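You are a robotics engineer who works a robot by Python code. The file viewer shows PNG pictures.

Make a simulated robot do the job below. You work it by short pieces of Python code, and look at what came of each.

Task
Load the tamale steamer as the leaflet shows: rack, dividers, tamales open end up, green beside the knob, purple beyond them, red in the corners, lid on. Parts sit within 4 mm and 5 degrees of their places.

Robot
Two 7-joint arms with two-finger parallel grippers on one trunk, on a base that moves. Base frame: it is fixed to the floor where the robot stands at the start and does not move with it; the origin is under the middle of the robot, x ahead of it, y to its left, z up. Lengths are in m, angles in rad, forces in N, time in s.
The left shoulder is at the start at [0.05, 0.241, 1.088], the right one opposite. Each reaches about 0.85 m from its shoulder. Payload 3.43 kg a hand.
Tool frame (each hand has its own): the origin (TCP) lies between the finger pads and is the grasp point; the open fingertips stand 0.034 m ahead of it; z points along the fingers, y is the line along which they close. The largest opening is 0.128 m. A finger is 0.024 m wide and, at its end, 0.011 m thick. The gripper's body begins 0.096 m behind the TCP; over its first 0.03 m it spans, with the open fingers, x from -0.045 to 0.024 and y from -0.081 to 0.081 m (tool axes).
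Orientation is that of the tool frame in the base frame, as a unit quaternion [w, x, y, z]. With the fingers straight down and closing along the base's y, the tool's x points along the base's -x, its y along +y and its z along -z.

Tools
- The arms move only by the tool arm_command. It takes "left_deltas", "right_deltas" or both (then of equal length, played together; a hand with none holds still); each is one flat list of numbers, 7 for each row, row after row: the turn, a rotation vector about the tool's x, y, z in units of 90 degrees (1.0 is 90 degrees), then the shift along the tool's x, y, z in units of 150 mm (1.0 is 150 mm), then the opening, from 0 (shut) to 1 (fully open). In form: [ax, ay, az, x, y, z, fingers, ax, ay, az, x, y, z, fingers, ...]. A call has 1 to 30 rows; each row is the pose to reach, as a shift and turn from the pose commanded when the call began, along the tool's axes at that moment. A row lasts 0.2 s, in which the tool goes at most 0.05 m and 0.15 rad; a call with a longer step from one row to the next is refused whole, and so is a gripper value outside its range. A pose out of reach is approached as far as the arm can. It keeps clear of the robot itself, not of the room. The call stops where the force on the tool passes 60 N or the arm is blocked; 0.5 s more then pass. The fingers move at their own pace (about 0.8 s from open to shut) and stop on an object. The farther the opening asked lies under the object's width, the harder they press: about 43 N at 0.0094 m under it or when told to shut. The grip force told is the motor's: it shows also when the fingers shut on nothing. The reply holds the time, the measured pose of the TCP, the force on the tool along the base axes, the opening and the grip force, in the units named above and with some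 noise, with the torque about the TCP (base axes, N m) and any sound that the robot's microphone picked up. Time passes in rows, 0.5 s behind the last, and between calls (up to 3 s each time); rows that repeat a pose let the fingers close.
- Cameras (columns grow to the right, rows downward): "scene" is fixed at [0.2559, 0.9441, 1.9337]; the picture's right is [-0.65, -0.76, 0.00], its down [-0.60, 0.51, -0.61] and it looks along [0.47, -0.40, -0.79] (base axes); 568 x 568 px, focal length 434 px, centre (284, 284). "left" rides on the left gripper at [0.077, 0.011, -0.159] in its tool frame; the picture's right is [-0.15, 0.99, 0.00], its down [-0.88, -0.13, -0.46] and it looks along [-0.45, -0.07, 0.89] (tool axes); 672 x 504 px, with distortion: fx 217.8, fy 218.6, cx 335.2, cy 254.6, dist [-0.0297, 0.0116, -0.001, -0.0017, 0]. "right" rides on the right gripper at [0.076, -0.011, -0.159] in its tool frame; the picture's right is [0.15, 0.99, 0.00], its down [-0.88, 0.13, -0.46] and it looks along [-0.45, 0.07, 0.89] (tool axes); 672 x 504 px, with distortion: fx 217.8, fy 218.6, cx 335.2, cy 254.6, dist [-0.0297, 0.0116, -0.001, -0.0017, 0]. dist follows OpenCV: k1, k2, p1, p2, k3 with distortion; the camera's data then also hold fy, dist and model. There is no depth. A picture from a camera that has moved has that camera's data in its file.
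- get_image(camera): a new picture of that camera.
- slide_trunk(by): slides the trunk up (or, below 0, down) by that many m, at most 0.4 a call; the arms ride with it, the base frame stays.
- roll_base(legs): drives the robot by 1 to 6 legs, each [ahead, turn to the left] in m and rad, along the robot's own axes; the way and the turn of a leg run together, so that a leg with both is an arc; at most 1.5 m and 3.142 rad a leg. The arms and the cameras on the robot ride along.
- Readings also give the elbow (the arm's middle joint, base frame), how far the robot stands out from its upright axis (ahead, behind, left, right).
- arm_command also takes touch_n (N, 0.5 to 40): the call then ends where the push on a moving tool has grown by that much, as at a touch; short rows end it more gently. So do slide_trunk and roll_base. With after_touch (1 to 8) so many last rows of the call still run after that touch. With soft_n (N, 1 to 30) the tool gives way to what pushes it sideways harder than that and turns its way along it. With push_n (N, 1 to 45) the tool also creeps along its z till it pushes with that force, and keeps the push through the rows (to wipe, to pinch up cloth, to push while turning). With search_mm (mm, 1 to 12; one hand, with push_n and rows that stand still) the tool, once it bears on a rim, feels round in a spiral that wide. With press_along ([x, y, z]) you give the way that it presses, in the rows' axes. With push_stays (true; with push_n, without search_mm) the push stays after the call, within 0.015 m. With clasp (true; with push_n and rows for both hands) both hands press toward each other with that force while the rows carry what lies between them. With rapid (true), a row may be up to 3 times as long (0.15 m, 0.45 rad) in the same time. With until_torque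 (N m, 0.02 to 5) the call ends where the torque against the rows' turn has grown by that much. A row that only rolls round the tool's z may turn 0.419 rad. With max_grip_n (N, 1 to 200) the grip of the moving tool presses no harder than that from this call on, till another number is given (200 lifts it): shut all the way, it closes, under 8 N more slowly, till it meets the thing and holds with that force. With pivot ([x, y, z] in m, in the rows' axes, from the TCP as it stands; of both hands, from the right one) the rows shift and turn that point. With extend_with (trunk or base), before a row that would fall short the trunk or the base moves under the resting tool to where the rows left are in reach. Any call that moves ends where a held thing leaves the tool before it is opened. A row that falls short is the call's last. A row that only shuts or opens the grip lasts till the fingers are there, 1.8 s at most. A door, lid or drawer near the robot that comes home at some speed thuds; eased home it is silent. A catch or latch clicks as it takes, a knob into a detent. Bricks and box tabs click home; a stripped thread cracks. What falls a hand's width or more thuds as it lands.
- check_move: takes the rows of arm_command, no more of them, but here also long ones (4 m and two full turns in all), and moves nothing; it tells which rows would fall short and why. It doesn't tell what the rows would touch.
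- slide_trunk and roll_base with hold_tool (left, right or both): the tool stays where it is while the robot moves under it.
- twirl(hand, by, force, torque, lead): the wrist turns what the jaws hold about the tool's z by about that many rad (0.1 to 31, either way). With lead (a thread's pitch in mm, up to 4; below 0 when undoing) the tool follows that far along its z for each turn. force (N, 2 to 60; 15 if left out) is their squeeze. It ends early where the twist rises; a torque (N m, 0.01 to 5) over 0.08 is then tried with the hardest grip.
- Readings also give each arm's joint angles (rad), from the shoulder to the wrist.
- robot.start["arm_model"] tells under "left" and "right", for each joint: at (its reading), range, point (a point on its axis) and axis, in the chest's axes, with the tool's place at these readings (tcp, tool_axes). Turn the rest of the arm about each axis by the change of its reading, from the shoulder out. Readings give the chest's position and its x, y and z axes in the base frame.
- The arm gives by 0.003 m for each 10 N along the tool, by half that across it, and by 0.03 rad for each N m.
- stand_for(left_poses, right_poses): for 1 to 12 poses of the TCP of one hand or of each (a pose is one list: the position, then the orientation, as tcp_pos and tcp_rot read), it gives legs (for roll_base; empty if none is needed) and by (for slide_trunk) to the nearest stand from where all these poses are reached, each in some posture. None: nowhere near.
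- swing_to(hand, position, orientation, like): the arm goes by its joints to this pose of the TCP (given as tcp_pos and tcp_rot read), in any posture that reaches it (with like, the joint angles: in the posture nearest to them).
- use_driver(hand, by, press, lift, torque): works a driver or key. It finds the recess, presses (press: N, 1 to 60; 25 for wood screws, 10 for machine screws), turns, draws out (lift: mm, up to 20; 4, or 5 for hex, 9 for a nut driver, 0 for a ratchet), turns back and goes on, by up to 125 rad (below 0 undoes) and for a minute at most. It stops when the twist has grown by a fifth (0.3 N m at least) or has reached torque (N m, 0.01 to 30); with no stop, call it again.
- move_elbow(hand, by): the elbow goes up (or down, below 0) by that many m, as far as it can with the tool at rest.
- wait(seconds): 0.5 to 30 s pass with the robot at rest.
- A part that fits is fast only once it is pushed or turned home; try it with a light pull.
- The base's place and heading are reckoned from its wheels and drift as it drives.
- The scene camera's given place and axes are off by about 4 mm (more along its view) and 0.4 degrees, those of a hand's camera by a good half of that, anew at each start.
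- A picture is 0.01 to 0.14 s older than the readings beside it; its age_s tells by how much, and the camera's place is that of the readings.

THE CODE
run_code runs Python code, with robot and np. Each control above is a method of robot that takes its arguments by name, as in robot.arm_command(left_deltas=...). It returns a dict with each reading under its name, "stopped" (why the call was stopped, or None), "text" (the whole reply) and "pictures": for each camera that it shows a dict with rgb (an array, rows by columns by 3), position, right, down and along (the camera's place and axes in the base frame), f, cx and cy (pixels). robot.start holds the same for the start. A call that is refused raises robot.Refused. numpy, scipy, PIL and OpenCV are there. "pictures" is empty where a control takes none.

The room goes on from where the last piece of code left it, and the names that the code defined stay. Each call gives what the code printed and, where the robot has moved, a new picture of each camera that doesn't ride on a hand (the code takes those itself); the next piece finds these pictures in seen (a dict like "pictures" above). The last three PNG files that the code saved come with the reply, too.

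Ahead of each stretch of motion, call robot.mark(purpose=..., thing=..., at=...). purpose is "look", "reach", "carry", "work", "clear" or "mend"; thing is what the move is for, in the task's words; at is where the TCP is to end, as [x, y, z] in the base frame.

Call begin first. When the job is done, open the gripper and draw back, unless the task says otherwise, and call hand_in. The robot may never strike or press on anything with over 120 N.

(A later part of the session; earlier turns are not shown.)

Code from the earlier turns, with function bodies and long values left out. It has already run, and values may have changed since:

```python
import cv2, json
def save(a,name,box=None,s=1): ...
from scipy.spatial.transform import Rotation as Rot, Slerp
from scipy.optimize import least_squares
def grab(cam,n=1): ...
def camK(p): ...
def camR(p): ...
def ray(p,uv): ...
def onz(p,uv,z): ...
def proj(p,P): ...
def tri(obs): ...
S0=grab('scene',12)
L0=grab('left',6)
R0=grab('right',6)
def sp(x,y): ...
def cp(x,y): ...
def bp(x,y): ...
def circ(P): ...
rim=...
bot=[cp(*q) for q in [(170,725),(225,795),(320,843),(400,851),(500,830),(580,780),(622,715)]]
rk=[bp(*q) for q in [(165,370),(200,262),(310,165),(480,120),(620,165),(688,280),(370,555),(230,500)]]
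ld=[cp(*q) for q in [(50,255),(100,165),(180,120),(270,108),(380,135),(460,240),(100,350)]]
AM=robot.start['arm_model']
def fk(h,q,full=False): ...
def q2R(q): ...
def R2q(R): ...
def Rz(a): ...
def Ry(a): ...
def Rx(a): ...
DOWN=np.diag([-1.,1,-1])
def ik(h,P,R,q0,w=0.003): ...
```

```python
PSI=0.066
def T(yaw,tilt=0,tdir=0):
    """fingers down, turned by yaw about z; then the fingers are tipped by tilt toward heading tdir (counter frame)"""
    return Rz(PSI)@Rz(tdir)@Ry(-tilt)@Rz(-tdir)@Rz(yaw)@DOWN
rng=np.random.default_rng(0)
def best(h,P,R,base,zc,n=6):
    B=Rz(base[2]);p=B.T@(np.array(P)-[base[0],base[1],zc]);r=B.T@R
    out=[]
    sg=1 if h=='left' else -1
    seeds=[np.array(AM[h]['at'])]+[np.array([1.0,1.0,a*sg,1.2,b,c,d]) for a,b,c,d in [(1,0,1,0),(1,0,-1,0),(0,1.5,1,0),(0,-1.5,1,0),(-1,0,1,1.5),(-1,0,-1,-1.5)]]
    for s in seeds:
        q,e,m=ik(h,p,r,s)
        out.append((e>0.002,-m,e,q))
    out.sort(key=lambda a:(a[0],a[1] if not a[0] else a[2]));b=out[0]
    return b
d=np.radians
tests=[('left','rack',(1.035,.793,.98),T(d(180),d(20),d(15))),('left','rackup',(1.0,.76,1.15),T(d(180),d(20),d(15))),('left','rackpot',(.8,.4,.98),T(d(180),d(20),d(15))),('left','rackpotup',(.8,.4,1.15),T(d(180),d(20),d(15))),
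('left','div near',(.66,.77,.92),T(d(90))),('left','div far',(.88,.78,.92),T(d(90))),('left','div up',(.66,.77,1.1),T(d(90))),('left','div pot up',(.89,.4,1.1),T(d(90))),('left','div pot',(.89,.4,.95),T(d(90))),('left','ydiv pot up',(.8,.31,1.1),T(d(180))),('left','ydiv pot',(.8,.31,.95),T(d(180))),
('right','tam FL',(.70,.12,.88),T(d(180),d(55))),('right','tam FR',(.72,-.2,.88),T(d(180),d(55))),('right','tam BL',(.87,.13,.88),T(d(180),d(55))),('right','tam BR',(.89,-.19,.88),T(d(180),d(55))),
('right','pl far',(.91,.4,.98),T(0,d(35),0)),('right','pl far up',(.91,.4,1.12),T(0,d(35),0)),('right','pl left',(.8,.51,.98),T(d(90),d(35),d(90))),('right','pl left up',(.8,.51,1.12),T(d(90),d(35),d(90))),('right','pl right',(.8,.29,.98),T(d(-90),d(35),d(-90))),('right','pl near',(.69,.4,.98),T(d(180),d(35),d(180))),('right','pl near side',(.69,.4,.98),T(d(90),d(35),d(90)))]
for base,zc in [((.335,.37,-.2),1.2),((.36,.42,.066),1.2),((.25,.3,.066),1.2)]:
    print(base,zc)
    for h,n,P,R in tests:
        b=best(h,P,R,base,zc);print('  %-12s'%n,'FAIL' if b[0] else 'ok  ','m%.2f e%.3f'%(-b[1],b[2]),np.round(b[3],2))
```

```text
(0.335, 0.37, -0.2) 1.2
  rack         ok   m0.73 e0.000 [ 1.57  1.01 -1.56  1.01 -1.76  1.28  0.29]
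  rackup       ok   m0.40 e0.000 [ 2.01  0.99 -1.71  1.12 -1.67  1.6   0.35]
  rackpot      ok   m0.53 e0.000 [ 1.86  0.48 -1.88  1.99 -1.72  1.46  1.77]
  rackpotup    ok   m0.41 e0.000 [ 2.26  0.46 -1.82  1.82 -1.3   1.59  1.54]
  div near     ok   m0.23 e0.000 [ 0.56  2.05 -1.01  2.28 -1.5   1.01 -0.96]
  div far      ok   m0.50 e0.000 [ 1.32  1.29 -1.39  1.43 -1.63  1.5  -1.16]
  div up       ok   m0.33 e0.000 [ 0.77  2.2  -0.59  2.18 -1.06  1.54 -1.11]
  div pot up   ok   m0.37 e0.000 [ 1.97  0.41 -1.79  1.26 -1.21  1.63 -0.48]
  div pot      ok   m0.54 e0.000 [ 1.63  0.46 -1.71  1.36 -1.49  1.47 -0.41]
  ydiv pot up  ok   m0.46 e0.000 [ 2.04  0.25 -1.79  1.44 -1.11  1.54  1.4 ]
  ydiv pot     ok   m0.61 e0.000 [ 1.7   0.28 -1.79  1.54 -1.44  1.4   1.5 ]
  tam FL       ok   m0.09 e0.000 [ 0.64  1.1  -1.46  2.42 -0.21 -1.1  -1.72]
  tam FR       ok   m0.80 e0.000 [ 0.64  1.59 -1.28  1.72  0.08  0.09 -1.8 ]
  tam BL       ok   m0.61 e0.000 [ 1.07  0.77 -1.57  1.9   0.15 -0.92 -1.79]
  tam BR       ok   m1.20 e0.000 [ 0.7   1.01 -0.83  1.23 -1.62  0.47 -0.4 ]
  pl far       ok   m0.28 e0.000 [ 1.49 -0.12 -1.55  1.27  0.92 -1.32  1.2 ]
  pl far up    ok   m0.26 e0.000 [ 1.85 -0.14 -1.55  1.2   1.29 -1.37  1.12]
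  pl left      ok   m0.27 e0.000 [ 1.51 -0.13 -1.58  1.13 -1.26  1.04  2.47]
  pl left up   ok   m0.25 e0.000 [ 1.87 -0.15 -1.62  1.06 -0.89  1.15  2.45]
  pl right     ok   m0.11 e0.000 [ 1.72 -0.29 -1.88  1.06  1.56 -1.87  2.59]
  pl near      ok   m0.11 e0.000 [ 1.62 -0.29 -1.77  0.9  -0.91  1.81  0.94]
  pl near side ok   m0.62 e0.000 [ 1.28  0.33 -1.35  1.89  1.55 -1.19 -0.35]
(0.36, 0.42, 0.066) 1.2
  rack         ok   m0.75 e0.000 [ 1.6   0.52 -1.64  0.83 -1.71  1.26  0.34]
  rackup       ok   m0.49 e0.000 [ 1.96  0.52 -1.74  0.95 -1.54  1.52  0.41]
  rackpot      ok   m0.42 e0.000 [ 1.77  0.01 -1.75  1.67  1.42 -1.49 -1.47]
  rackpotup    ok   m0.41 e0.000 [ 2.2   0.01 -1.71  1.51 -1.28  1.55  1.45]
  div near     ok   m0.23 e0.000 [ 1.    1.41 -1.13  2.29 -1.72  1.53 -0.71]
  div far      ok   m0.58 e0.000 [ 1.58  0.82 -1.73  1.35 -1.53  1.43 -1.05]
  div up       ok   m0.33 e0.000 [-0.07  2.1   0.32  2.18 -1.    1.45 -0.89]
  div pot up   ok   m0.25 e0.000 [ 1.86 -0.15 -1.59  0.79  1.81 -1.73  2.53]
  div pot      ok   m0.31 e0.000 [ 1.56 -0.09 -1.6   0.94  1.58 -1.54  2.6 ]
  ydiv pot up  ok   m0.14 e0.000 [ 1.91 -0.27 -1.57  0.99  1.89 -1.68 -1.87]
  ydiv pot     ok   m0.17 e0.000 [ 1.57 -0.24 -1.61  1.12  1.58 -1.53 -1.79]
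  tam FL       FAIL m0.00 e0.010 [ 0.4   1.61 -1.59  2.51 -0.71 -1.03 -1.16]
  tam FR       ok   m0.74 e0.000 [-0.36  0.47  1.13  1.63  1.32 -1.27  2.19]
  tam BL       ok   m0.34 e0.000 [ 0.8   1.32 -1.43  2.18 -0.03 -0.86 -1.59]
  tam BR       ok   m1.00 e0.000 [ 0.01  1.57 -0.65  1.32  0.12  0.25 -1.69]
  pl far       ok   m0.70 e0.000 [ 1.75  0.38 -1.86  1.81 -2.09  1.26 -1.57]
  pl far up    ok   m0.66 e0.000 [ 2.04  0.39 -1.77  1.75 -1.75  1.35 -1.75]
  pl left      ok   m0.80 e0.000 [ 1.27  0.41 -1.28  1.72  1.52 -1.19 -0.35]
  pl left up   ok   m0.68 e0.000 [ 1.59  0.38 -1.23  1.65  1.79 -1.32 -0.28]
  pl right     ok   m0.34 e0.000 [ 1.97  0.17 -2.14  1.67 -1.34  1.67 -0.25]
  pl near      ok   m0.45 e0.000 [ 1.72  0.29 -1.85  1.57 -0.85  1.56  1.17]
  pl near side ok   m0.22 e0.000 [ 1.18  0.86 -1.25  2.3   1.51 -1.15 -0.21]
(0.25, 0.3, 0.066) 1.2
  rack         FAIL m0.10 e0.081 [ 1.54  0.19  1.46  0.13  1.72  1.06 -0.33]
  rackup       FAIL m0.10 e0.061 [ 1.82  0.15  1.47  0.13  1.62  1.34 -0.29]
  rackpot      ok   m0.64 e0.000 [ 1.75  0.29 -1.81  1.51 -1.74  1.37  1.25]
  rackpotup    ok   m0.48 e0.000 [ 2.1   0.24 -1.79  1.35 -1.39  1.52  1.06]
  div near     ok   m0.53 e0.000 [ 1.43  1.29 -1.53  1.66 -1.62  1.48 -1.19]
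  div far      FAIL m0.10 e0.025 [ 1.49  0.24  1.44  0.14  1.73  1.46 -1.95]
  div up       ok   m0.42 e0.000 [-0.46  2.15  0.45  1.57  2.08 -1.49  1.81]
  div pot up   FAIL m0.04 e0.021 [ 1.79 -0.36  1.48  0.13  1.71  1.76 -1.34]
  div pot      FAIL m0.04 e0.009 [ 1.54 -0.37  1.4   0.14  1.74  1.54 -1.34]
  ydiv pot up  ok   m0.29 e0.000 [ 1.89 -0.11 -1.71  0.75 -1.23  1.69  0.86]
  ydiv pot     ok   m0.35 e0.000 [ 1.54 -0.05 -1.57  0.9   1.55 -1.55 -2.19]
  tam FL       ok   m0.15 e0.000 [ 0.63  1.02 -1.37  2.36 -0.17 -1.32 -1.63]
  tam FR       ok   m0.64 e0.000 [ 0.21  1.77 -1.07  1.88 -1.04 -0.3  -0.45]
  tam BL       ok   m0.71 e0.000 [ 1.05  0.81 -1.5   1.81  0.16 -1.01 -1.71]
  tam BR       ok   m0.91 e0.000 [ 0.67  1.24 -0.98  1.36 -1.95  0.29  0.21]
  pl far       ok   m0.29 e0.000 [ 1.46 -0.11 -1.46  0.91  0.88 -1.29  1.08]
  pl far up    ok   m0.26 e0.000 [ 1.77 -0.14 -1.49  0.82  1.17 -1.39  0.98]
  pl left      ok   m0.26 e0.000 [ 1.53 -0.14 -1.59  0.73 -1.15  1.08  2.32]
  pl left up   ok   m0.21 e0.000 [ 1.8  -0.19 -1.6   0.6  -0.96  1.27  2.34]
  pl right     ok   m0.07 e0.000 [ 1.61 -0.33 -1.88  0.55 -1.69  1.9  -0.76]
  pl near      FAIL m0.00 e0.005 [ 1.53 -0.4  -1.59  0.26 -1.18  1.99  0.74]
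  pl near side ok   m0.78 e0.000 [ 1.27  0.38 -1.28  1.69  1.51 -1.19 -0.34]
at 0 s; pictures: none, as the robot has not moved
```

```python
def arcs(legs,s=(0,0,0)):
    x,y,h=s
    for L,a in legs:
        if abs(a)<1e-6: x+=L*np.cos(h);y+=L*np.sin(h)
        else: r=L/a;x+=r*(np.sin(h+a)-np.sin(h));y-=r*(np.cos(h+a)-np.cos(h))
        h+=a
    return np.array([x,y,h])
goal=np.array([.35,.38,-.05])
f=lambda v:arcs([(0.13,v[0]),(v[1],0),(0.13,goal[2]-v[0])],(0.0012,0,-0.001))[:2]-goal[:2]
v=least_squares(f,[1,.3]).x;legs=[[0.13,v[0]],[v[1],0],[0.13,goal[2]-v[0]]];print(legs)
LAST=robot.start
robot.mark(purpose='reach',thing='rack',at=[0.677,0.674,1.245])
LAST=robot.roll_base(legs=[[float(a),float(b)] for a,b in legs]);print(LAST['text'])
if not LAST['stopped']:
    LAST=robot.slide_trunk(by=0.11,hold_tool='both');print(LAST['text'])
L1=grab('left',4);R1=grab('right',4)
save(L1['rgb'],'l.png',None,1.8);save(R1['rgb'],'r.png',None,1.8)
```

```text
[[0.13, np.float64(1.0838693662790255)], [np.float64(0.28929106623889095), 0], [0.13, np.float64(-1.1338693662790256)]]
time_s: 7.9
left_tcp_pos: [0.6838, 0.6646, 1.2442]
left_tcp_rot: [0.0, 0.03, 1.0, 0.0]
left_force: [0.0, -0.7, -0.1]
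left_torque: [0.01, 0.01, -0.01]
left_grip_width: 0.1279
left_grasp_force: 0.1
left_joint angles: [-0.03, 2.471, 0.658, 1.48, -0.599, 2.011, -2.656]
left_elbow: [0.4524, 0.7923, 1.3369]
right_tcp_pos: [0.7898, 0.324, 1.2339]
right_tcp_rot: [0.001, 0.03, 1.0, 0.001]
right_force: [-0.4, 0.0, 0.5]
right_torque: [0.03, 0.03, -0.01]
right_grip_width: 0.1281
right_grasp_force: 0.0
right_joint angles: [2.491, -0.073, -1.981, 0.686, -0.632, 2.011, -2.363]
right_elbow: [0.5837, 0.1607, 1.3297]
trunk travel left (down, up): [-0.259, 0.142]
robot x, y, heading: [0.3496, 0.3725, -0.06]
stands out: [0.488, 0.28, 0.498, 0.295]
chest position: [0.3531, 0.3731, 1.0886]
chest axes: [[0.9981, -0.0613, -0.0001], [0.0613, 0.9981, 0.0], [0.0001, 0.0, 1.0]]
time_s: 10.1
left_tcp_pos: [0.6835, 0.6655, 1.2443]
left_tcp_rot: [0.0, 0.031, 1.0, -0.001]
left_force: [-0.8, 0.5, 0.1]
left_torque: [-0.02, -0.01, -0.01]
left_grip_width: 0.1279
left_grasp_force: 0.0
left_joint angles: [0.005, 2.288, 0.562, 1.88, -0.703, 1.759, -2.531]
left_elbow: [0.4481, 0.8338, 1.4086]
right_tcp_pos: [0.7899, 0.3235, 1.2337]
right_tcp_rot: [0.001, 0.03, 1.0, 0.001]
right_force: [0.2, 0.6, 0.5]
right_torque: [0.02, -0.02, -0.01]
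right_grip_width: 0.1281
right_grasp_force: 0.0
right_joint angles: [2.45, 0.108, -2.012, 1.218, -0.661, 1.649, -2.199]
right_elbow: [0.5912, 0.0997, 1.4292]
trunk travel left (down, up): [-0.369, 0.032]
robot x, y, heading: [0.3496, 0.3725, -0.06]
stands out: [0.487, 0.28, 0.543, 0.328]
chest position: [0.3524, 0.3744, 1.1956]
chest axes: [[0.9981, -0.0615, 0.0], [0.0615, 0.9981, 0.0], [0.0, 0.0, 1.0]]
at 10 s; pictures: scene, l.png, r.png
```

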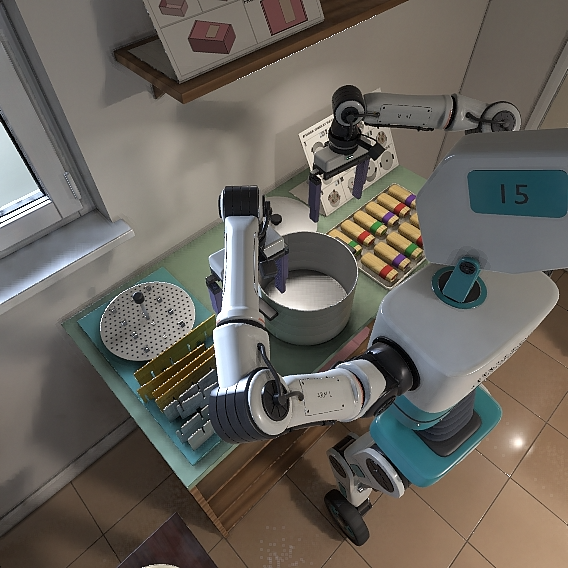

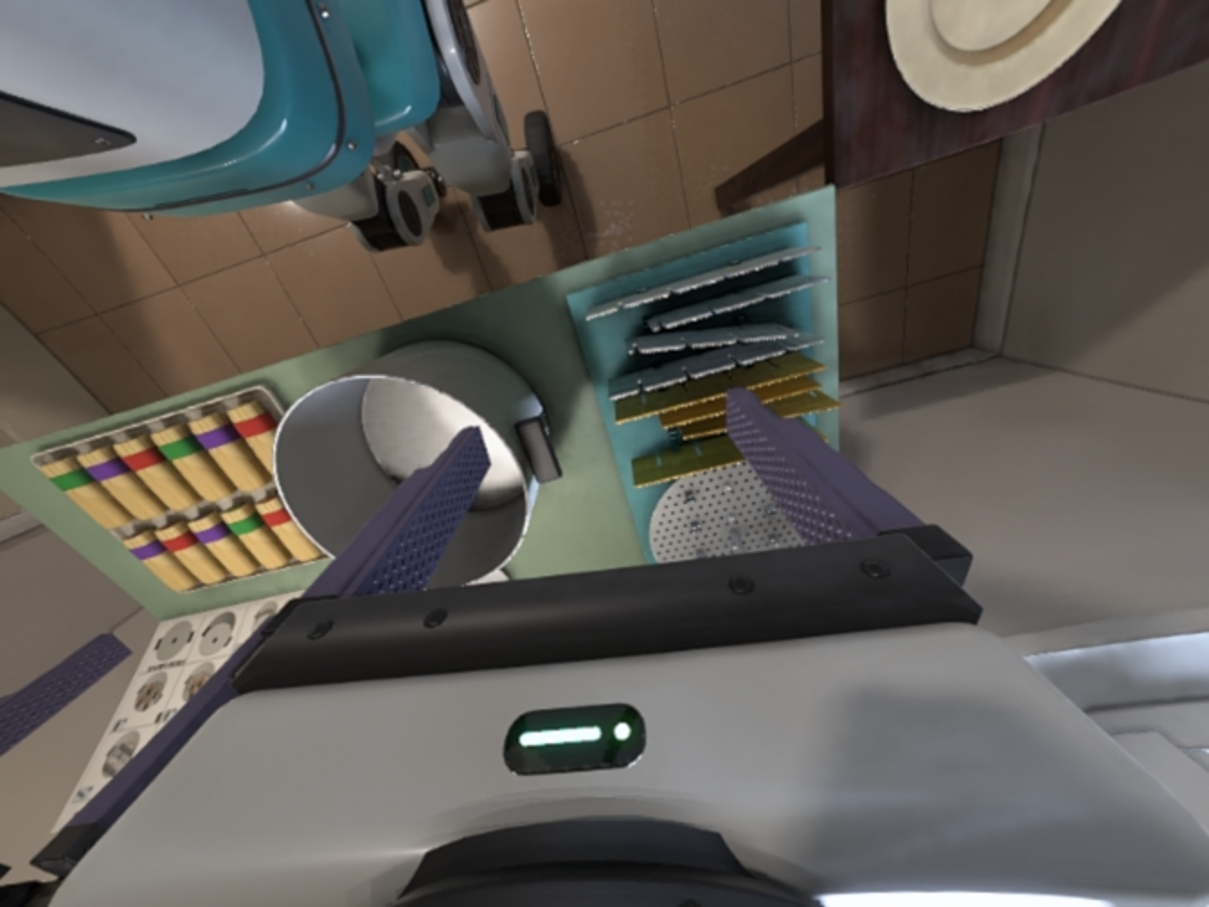

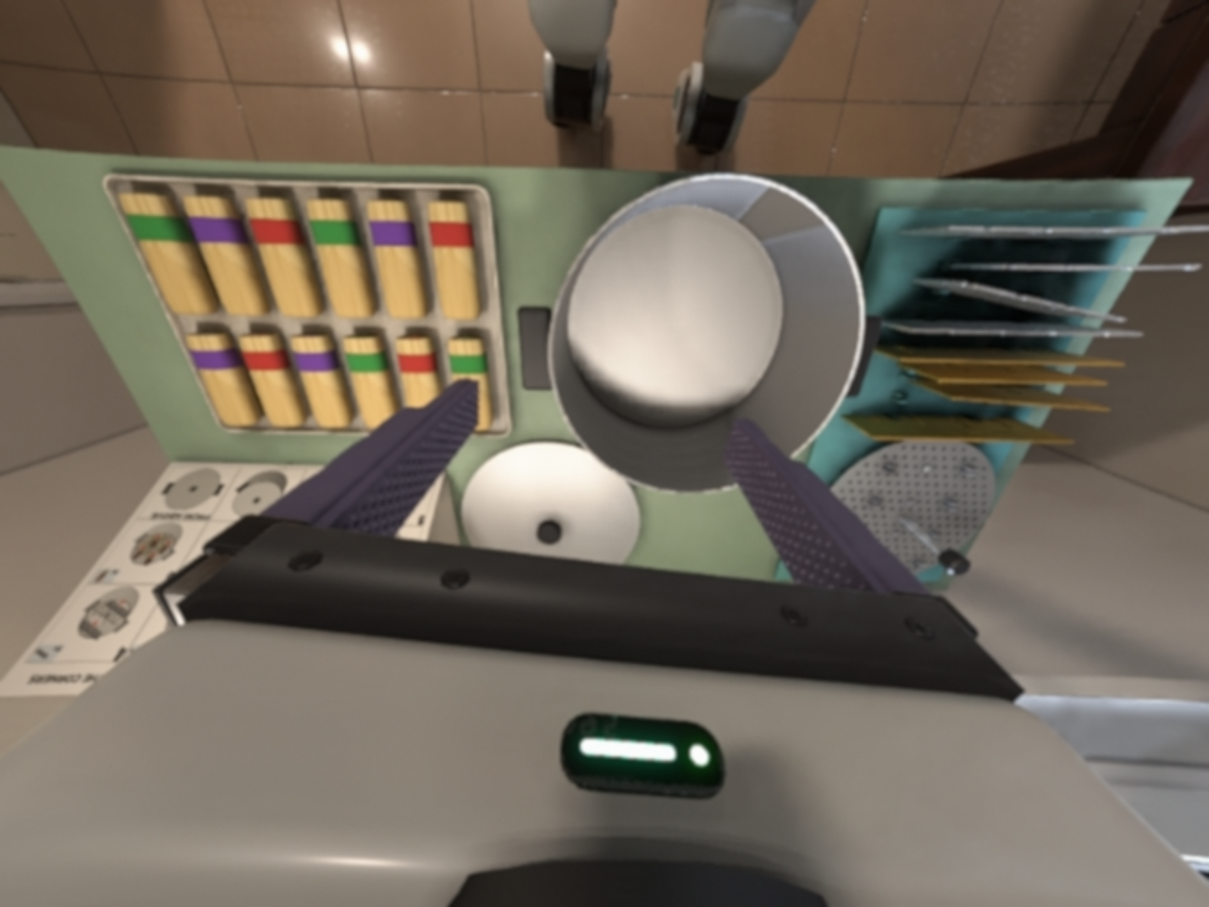

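```python
def hp(x,y,s=1.8): return (x/s-.5,y/s-.5)
print('leaf TR',tri([(S0,sp(858,47)),(R1,hp(-3,695))]))
print('leaf BR',tri([(S0,sp(907,250)),(R1,hp(170,462)),(L1,hp(160,621))]))
print('counter FL',tri([(R1,hp(1191,178)),(L1,hp(834,185))]),tri([(S0,sp(358,1085)),(R1,hp(1191,178)),(L1,hp(834,185))]))
print('mat FR',tri([(R1,hp(880,208)),(L1,hp(567,295))]))
print('rack knob',tri([(S0,bp(377,205)),(R1,hp(955,562))]))
print('lid knob',tri([(S0,cp(255,220)),(R1,hp(548,531))]))
def pose(h,r=None):
    r=r or LAST
    return np.array(r[h+'_tcp_pos'],float),q2R(r[h+'_tcp_rot'])
GR={'left':0.128,'right':0.128}
def dense(start,wps,blend):
    pts=[start]+wps; out=[]
    def mix(a,b,t):
        return (a[0]*(1-t)+b[0]*t, Rot.from_rotvec(Rot.from_matrix(b[1]@a[1].T).as_rotvec()*t).as_matrix()@a[1], a[2]*(1-t)+b[2]*t)
    n=len(pts);fr=[]
    for i in range(n-1):
        Ln=max(np.linalg.norm(pts[i+1][0]-pts[i][0]),1e-6)
        b0=(pts[i][3] if len(pts[i])>3 else blend); b1=(pts[i+1][3] if len(pts[i+1])>3 else blend)
        fr.append((0 if i==0 else min(.5,b0/Ln),0 if i==n-2 else min(.5,b1/Ln)))
    for i in range(n-1):
        a,b=fr[i]
        for t in np.linspace(a,1-b,40): out.append(mix(pts[i],pts[i+1],t))
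        if i<n-2:
            A=mix(pts[i],pts[i+1],1-b);B=pts[i+1];C=mix(pts[i+1],pts[i+2],fr[i+1][0])
            for t in np.linspace(0,1,25)[1:-1]: out.append(mix(mix(A,B,t),mix(B,C,t),t))
    return out,mix
def plan(h,wps,v=0.042,w=0.135,blend=0.05,nmin=1,n=None,start=None):
    P0,R0_=start or pose(h)
    wps=[(np.array(x[0],float),)+tuple(x[1:]) for x in wps]
    D,mix=dense((P0,R0_,GR[h]),wps,blend)
    s=[0]
    for a,b in zip(D[:-1],D[1:]):
        s.append(s[-1]+max(np.linalg.norm(b[0]-a[0])/v,np.linalg.norm(Rot.from_matrix(b[1]@a[1].T).as_rotvec())/w,abs(b[2]-a[2])/0.04,1e-9))
    s=np.array(s);N=n or max(nmin,int(np.ceil(s[-1]+(1.4 if s[-1]>1.5 else 0))))
    st=np.ones(N)
    if N>=3: st[0]=.55;st[-1]=.3;st[-2]=.75
    u=np.cumsum(st)/st.sum()*s[-1];res=[]
    for x in u:
        i=min(max(np.searchsorted(s,x),1),len(s)-1);res.append(mix(D[i-1],D[i],np.clip((x-s[i-1])/(s[i]-s[i-1]),0,1)))
    return res
def rows(h,ps,ref=None):
    P0,R0_=ref or pose(h);o=[]
    for P,R,g in ps:
        o+=list(Rot.from_matrix(R0_.T@R).as_rotvec()/(np.pi/2))+list(R0_.T@(P-P0)/.15)+[float(np.clip(g/.128,0,1))]
    return [float(x) for x in o]
def brief(r,hs):
    print('t',r['time_s'],'stopped:',r['stopped'],'chest z',r['chest position'][2])
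    for h in hs: print(' ',h,'p',np.array(r[h+'_tcp_pos']),'F',r[h+'_force'],'Tq',r[h+'_torque'],'w',r[h+'_grip_width'],'gf',r[h+'_grasp_force'],'q',np.round(r[h+'_joint angles'],2),'elb',np.round(r[h+'_elbow'],2))
    known=('time_s','left_','right_','trunk travel','robot x','stands out','chest ')
    for l in r['text'].split('\n'):
        if l.strip() and not l.startswith(known): print('  >>',l)
def run(pl,quiet=False,**kw):
    global LAST
    N=max(len(p) for p in pl.values())
    pl={h:p+[p[-1]]*(N-len(p)) for h,p in pl.items()}
    nch=int(np.ceil(N/30));cuts=np.linspace(0,N,nch+1).round().astype(int);ref={h:None for h in pl}
    for a,b in zip(cuts[:-1],cuts[1:]):
        LAST=robot.arm_command(**{h+'_deltas':rows(h,p[a:b],ref[h]) for h,p in pl.items()},**kw)
        for h,p in pl.items(): GR[h]=p[b-1][2];ref[h]=p[b-1][:2]
        if LAST['stopped']: break
    if not quiet:
        brief(LAST,pl.keys())
        for h,p in pl.items():
            P,R=pose(h);print('   err',h,np.round((P-p[-1][0])*1000,1),'mm',np.round(np.degrees(Rot.from_matrix(R@p[-1][1].T).as_rotvec()),2),'deg; rows',N)
    return LAST
def chk(pl):
    N=max(len(p) for p in pl.values())
    pl={h:p+[p[-1]]*(N-len(p)) for h,p in pl.items()}
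    idx=np.unique(np.linspace(0,N-1,min(N,30)).round().astype(int))
    r=robot.check_move(**{h+'_deltas':rows(h,[p[i] for i in idx]) for h,p in pl.items()});print('rows',N,r['text']);return r
save(L1['rgb'],'a.png',(305,95,485,325),5)
save(R1['rgb'],'b.png',(450,90,672,335),5)
```

```text
leaf TR (array([ 1.2151, -0.3381,  1.1125]), [array([-0.8,  0. ]), array([-2.1, -0.5])])
leaf BR (array([ 1.063 , -0.3542,  0.842 ]), [array([-0.3,  0.1]), array([0.1, 1.3]), array([-0.7, -1. ])])
counter FL (array([0.5849, 0.9523, 0.8724]), [array([-0.4,  1. ]), array([-0.2, -0.9])]) (array([0.5843, 0.9541, 0.8702]), [array([-0.2, -0.3]), array([-0.9,  1. ]), array([ 0.1, -1.2])])
mat FR (array([0.6354, 0.6269, 0.8742]), [array([-0.1,  1.3]), array([-0.5, -1. ])])
rack knob (array([1.0171, 0.7977, 1.0135]), [array([0.1, 0.1]), array([0. , 0.1])])
lid knob (array([1.0954, 0.2627, 0.9054]), [array([0.4, 0.5]), array([-0. ,  0.8])])
at 10 s; pictures: a.png, b.png
```

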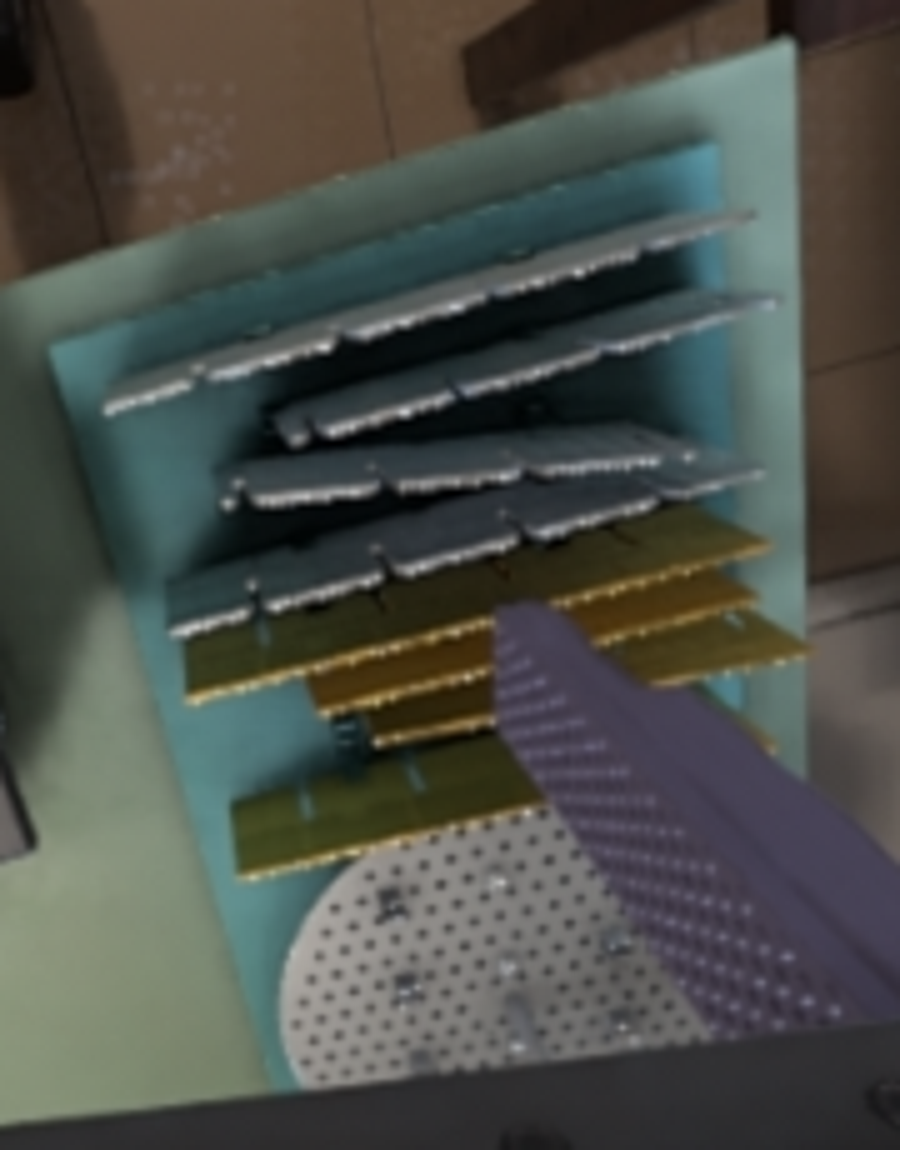

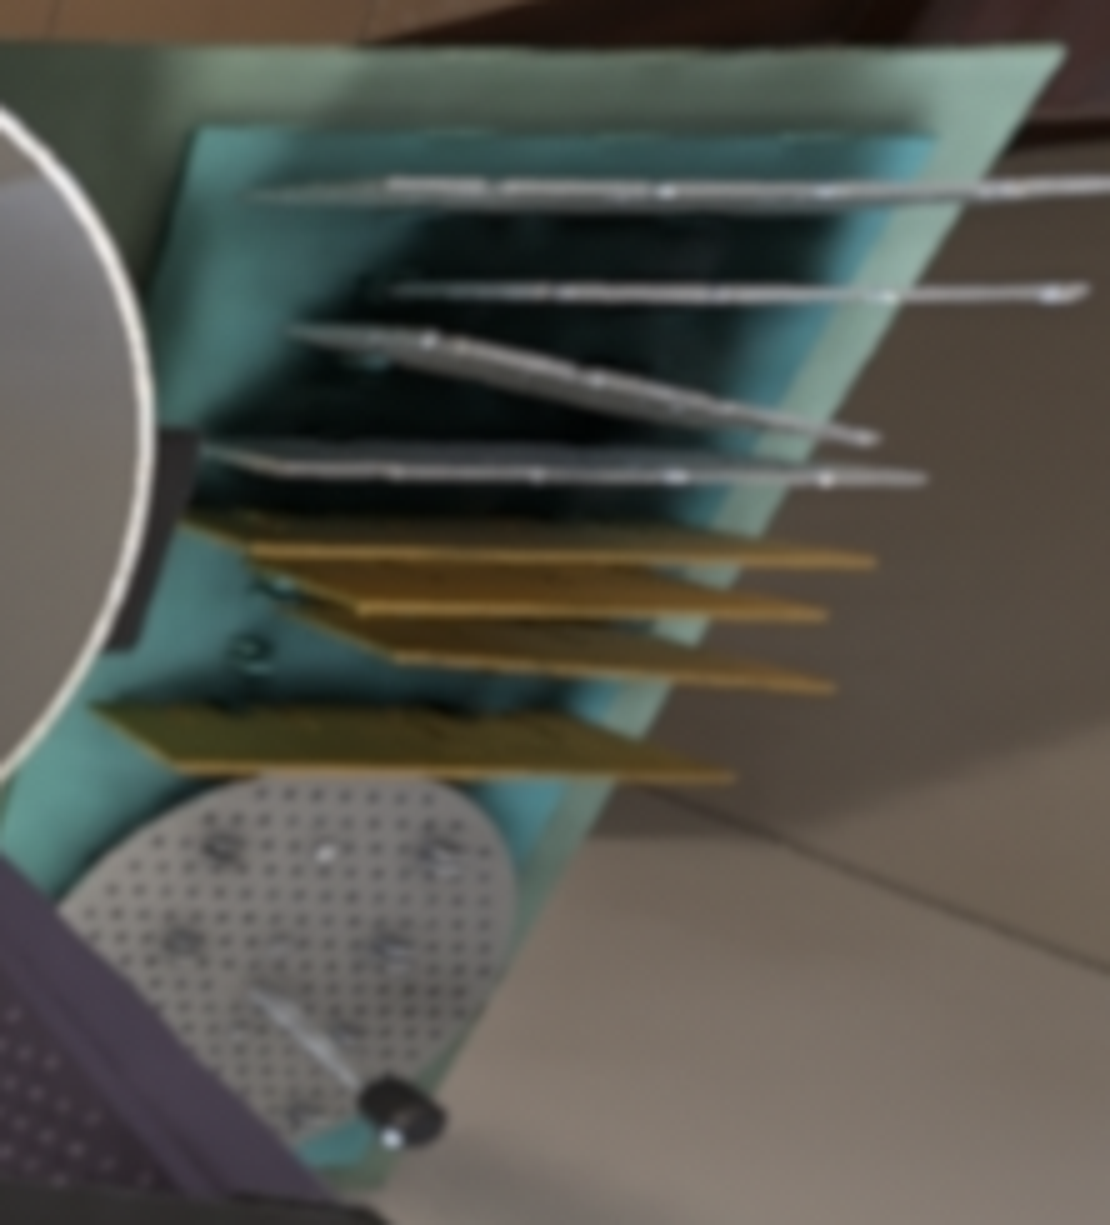

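```python
print('sill',tri([(S0,sp(218,422)),(L1,hp(1028,657)),(R1,hp(1022,700))]))
TL=None
r=ray(S0,sp(647,167))[0];t=(1.115-S0['position'][2])/r[2];print('leaf TL',S0['position']+r*t, onz(S0,sp(858,47),1.115))
Rl=T(d(-180),d(57));C=np.array([1.115,-.11,.995])
Pl=C-Rl[:,2]*(0.25-0.159)+Rl[:,0]*(0.04-0.076);print(Pl)
KN=np.array([1.017,.798,1.008]);Rk=T(d(12),d(20),d(12))
pl={'right':plan('right',[((.87,.06,1.17),T(d(-95),d(25)),0.05),(Pl,Rl,0.0)],w=.145,blend=.2,n=26)}
pl['left']=plan('left',[(KN-Rk[:,2]*0.09,Rk,0.128)],n=18)
chk(pl);
print(np.round([np.linalg.norm(Rot.from_matrix(b[1]@a[1].T).as_rotvec()) for a,b in zip(pl['right'][:-1],pl['right'][1:])],3))
```

```text
sill (array([0.9676, 0.7954, 1.2255]), [array([-8.8, 21.2]), array([-106.8,   37.7]), array([119.6,   9.8])])
leaf TL [1.1841 0.0885 1.115 ] [ 1.2103 -0.3365  1.115 ]
[ 1.0193 -0.1163  1.0144]
rows 26 every row is in reach
[0.127 0.127 0.127 0.127 0.127 0.127 0.127 0.127 0.127 0.127 0.127 0.127 0.127 0.127 0.127 0.127 0.127 0.127 0.127 0.127 0.127 0.127 0.127 0.095 0.038]
at 10 s; pictures: scene
```

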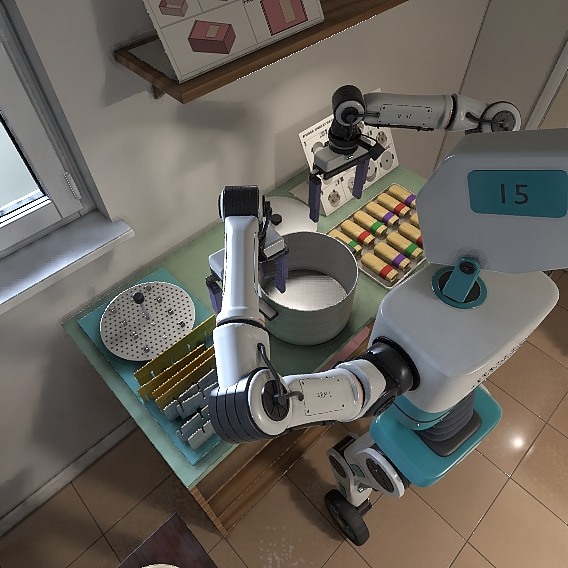

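```python
n_=np.cross(*ray(L1,[hp(1028,657),hp(1205,637)]));r=ray(S0,sp(218,422))[0];print('sill corner',S0['position']+r*(n_@(L1['position']-S0['position']))/(n_@r))
robot.mark(purpose='look',thing='leaflet',at=[float(x) for x in Pl])
run(pl)
L2=grab('left',6);R2=grab('right',12)
save(L2['rgb'],'l.png',None,1.8);save(R2['rgb'],'r.png',(100,0,560,330),3)
```

```text
sill corner [1.1676 0.7092 1.0813]
t 15.8 stopped: None chest z 1.1974
  right p [ 1.0195 -0.1168  1.015 ] F [-0.1, 0.3, 0.0] Tq [0.04, 0.0, -0.02] w 0.0 gf 33.4 q [ 1.84  1.06 -2.18  1.31 -1.49  0.26  0.17] elb [ 0.54 -0.14  1.23]
  left p [0.9882 0.7882 1.0935] F [-0.5, -0.3, 0.2] Tq [0.03, 0.0, 0.01] w 0.1279 gf 0.0 q [-0.82  2.4   0.57  1.18 -1.08  1.12 -2.65] elb [0.61 0.8  1.35]
  >> left joints allow a turn about the tool's z of: [0.349, -5.76]
  >> right joints allow a turn about the tool's z of: [3.142, -3.142]
   err right [ 0.2 -0.5  0.6] mm [-0.13 -0.03  0.06] deg; rows 26
   err left [ 0.8 -1.4  0.9] mm [-0.01  0.12  0.09] deg; rows 26
at 16 s; pictures: scene, l.png, r.png
```

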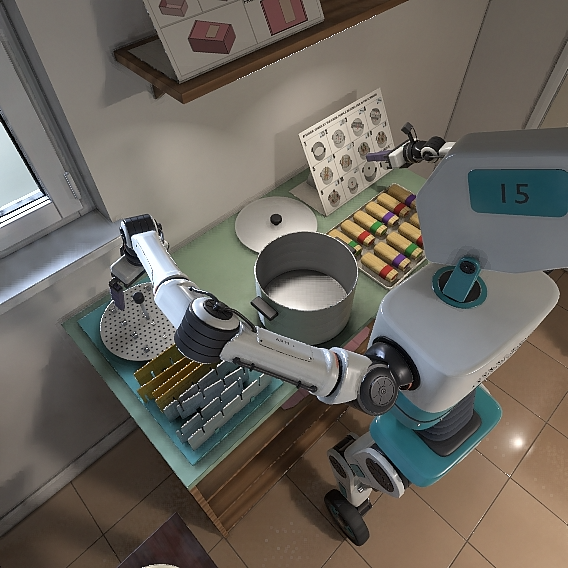

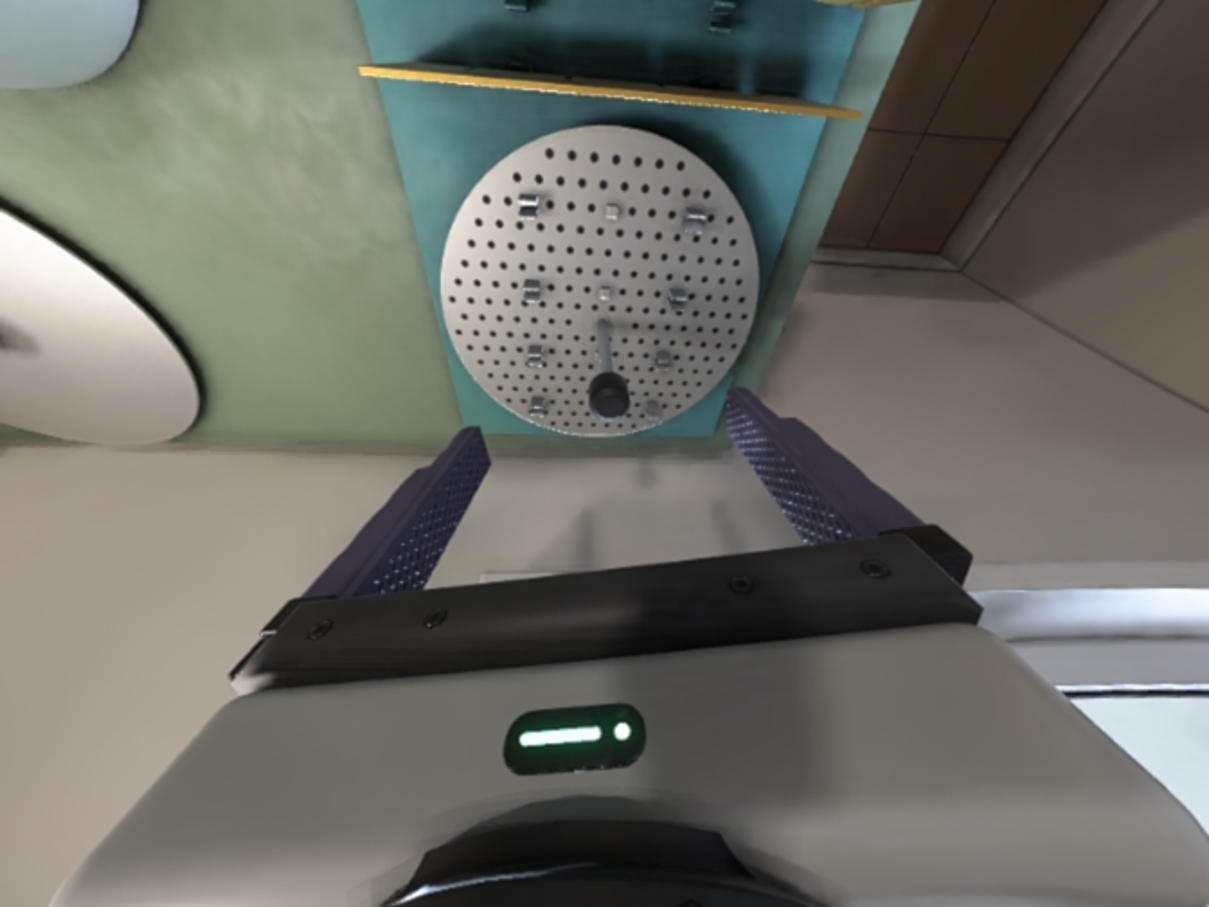

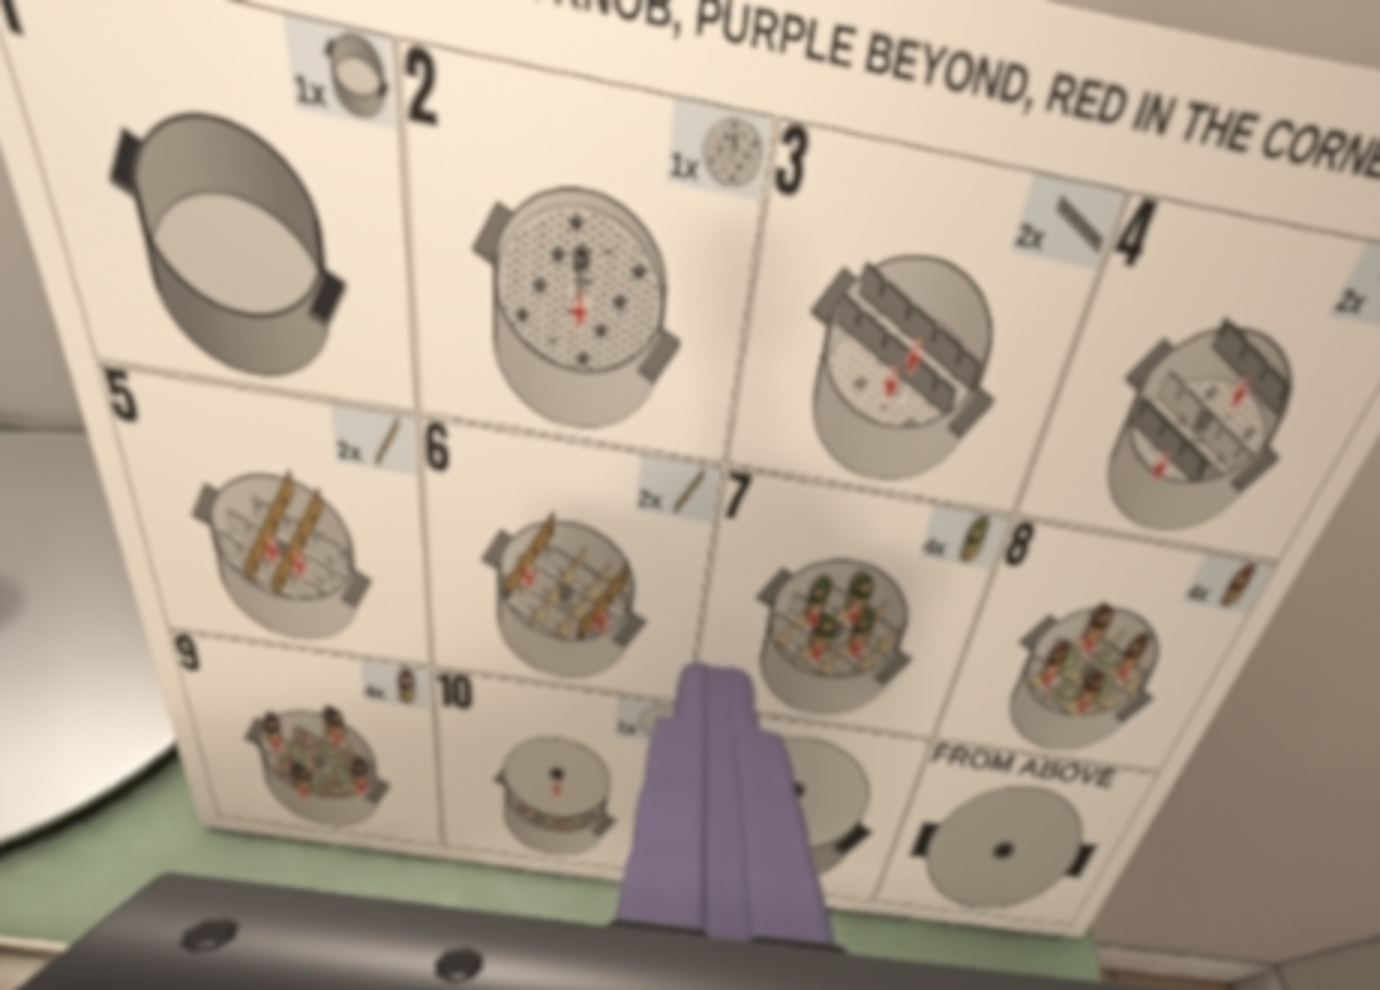

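```python
def rect(p,O,U,V,ur,vr,res,img=None):
    """picture of a plane; columns along U, rows along V"""
    u=np.arange(ur[0],ur[1],res);v=np.arange(vr[0],vr[1],res);uu,vv=np.meshgrid(u,v)
    P=np.array(O)+uu[...,None]*np.array(U)+vv[...,None]*np.array(V)
    m=proj(p,P.reshape(-1,3)).reshape(len(v),len(u),2).astype(np.float32)
    im=(p['rgb'] if img is None else img).astype(np.float32)
    return np.clip(cv2.remap(im,m[...,0],m[...,1],cv2.INTER_CUBIC),0,255)
def deblur(im,s=1.1,it=25):
    im=im.astype(np.float32)+1;e=im.copy()
    for i in range(it): e=e*cv2.GaussianBlur(im/cv2.GaussianBlur(e,(0,0),s),(0,0),s)
    return np.clip(e-1,0,255)
Rd=deblur(R2['rgb'])
U=-Rz(PSI)[:,1];V=-Rl[:,0]
save(rect(R2,C,U,V,(-.22,.22),(-.16,.16),.0003,Rd),'a.png')
save(rect(R2,C,U,V,(-.11,.22),(-.13,.06),.00022,Rd),'b.png')
save(L2['rgb'],'c.png',(235,60,435,250),6)
```

```text
at 16 s; pictures: a.png, b.png, c.png
```

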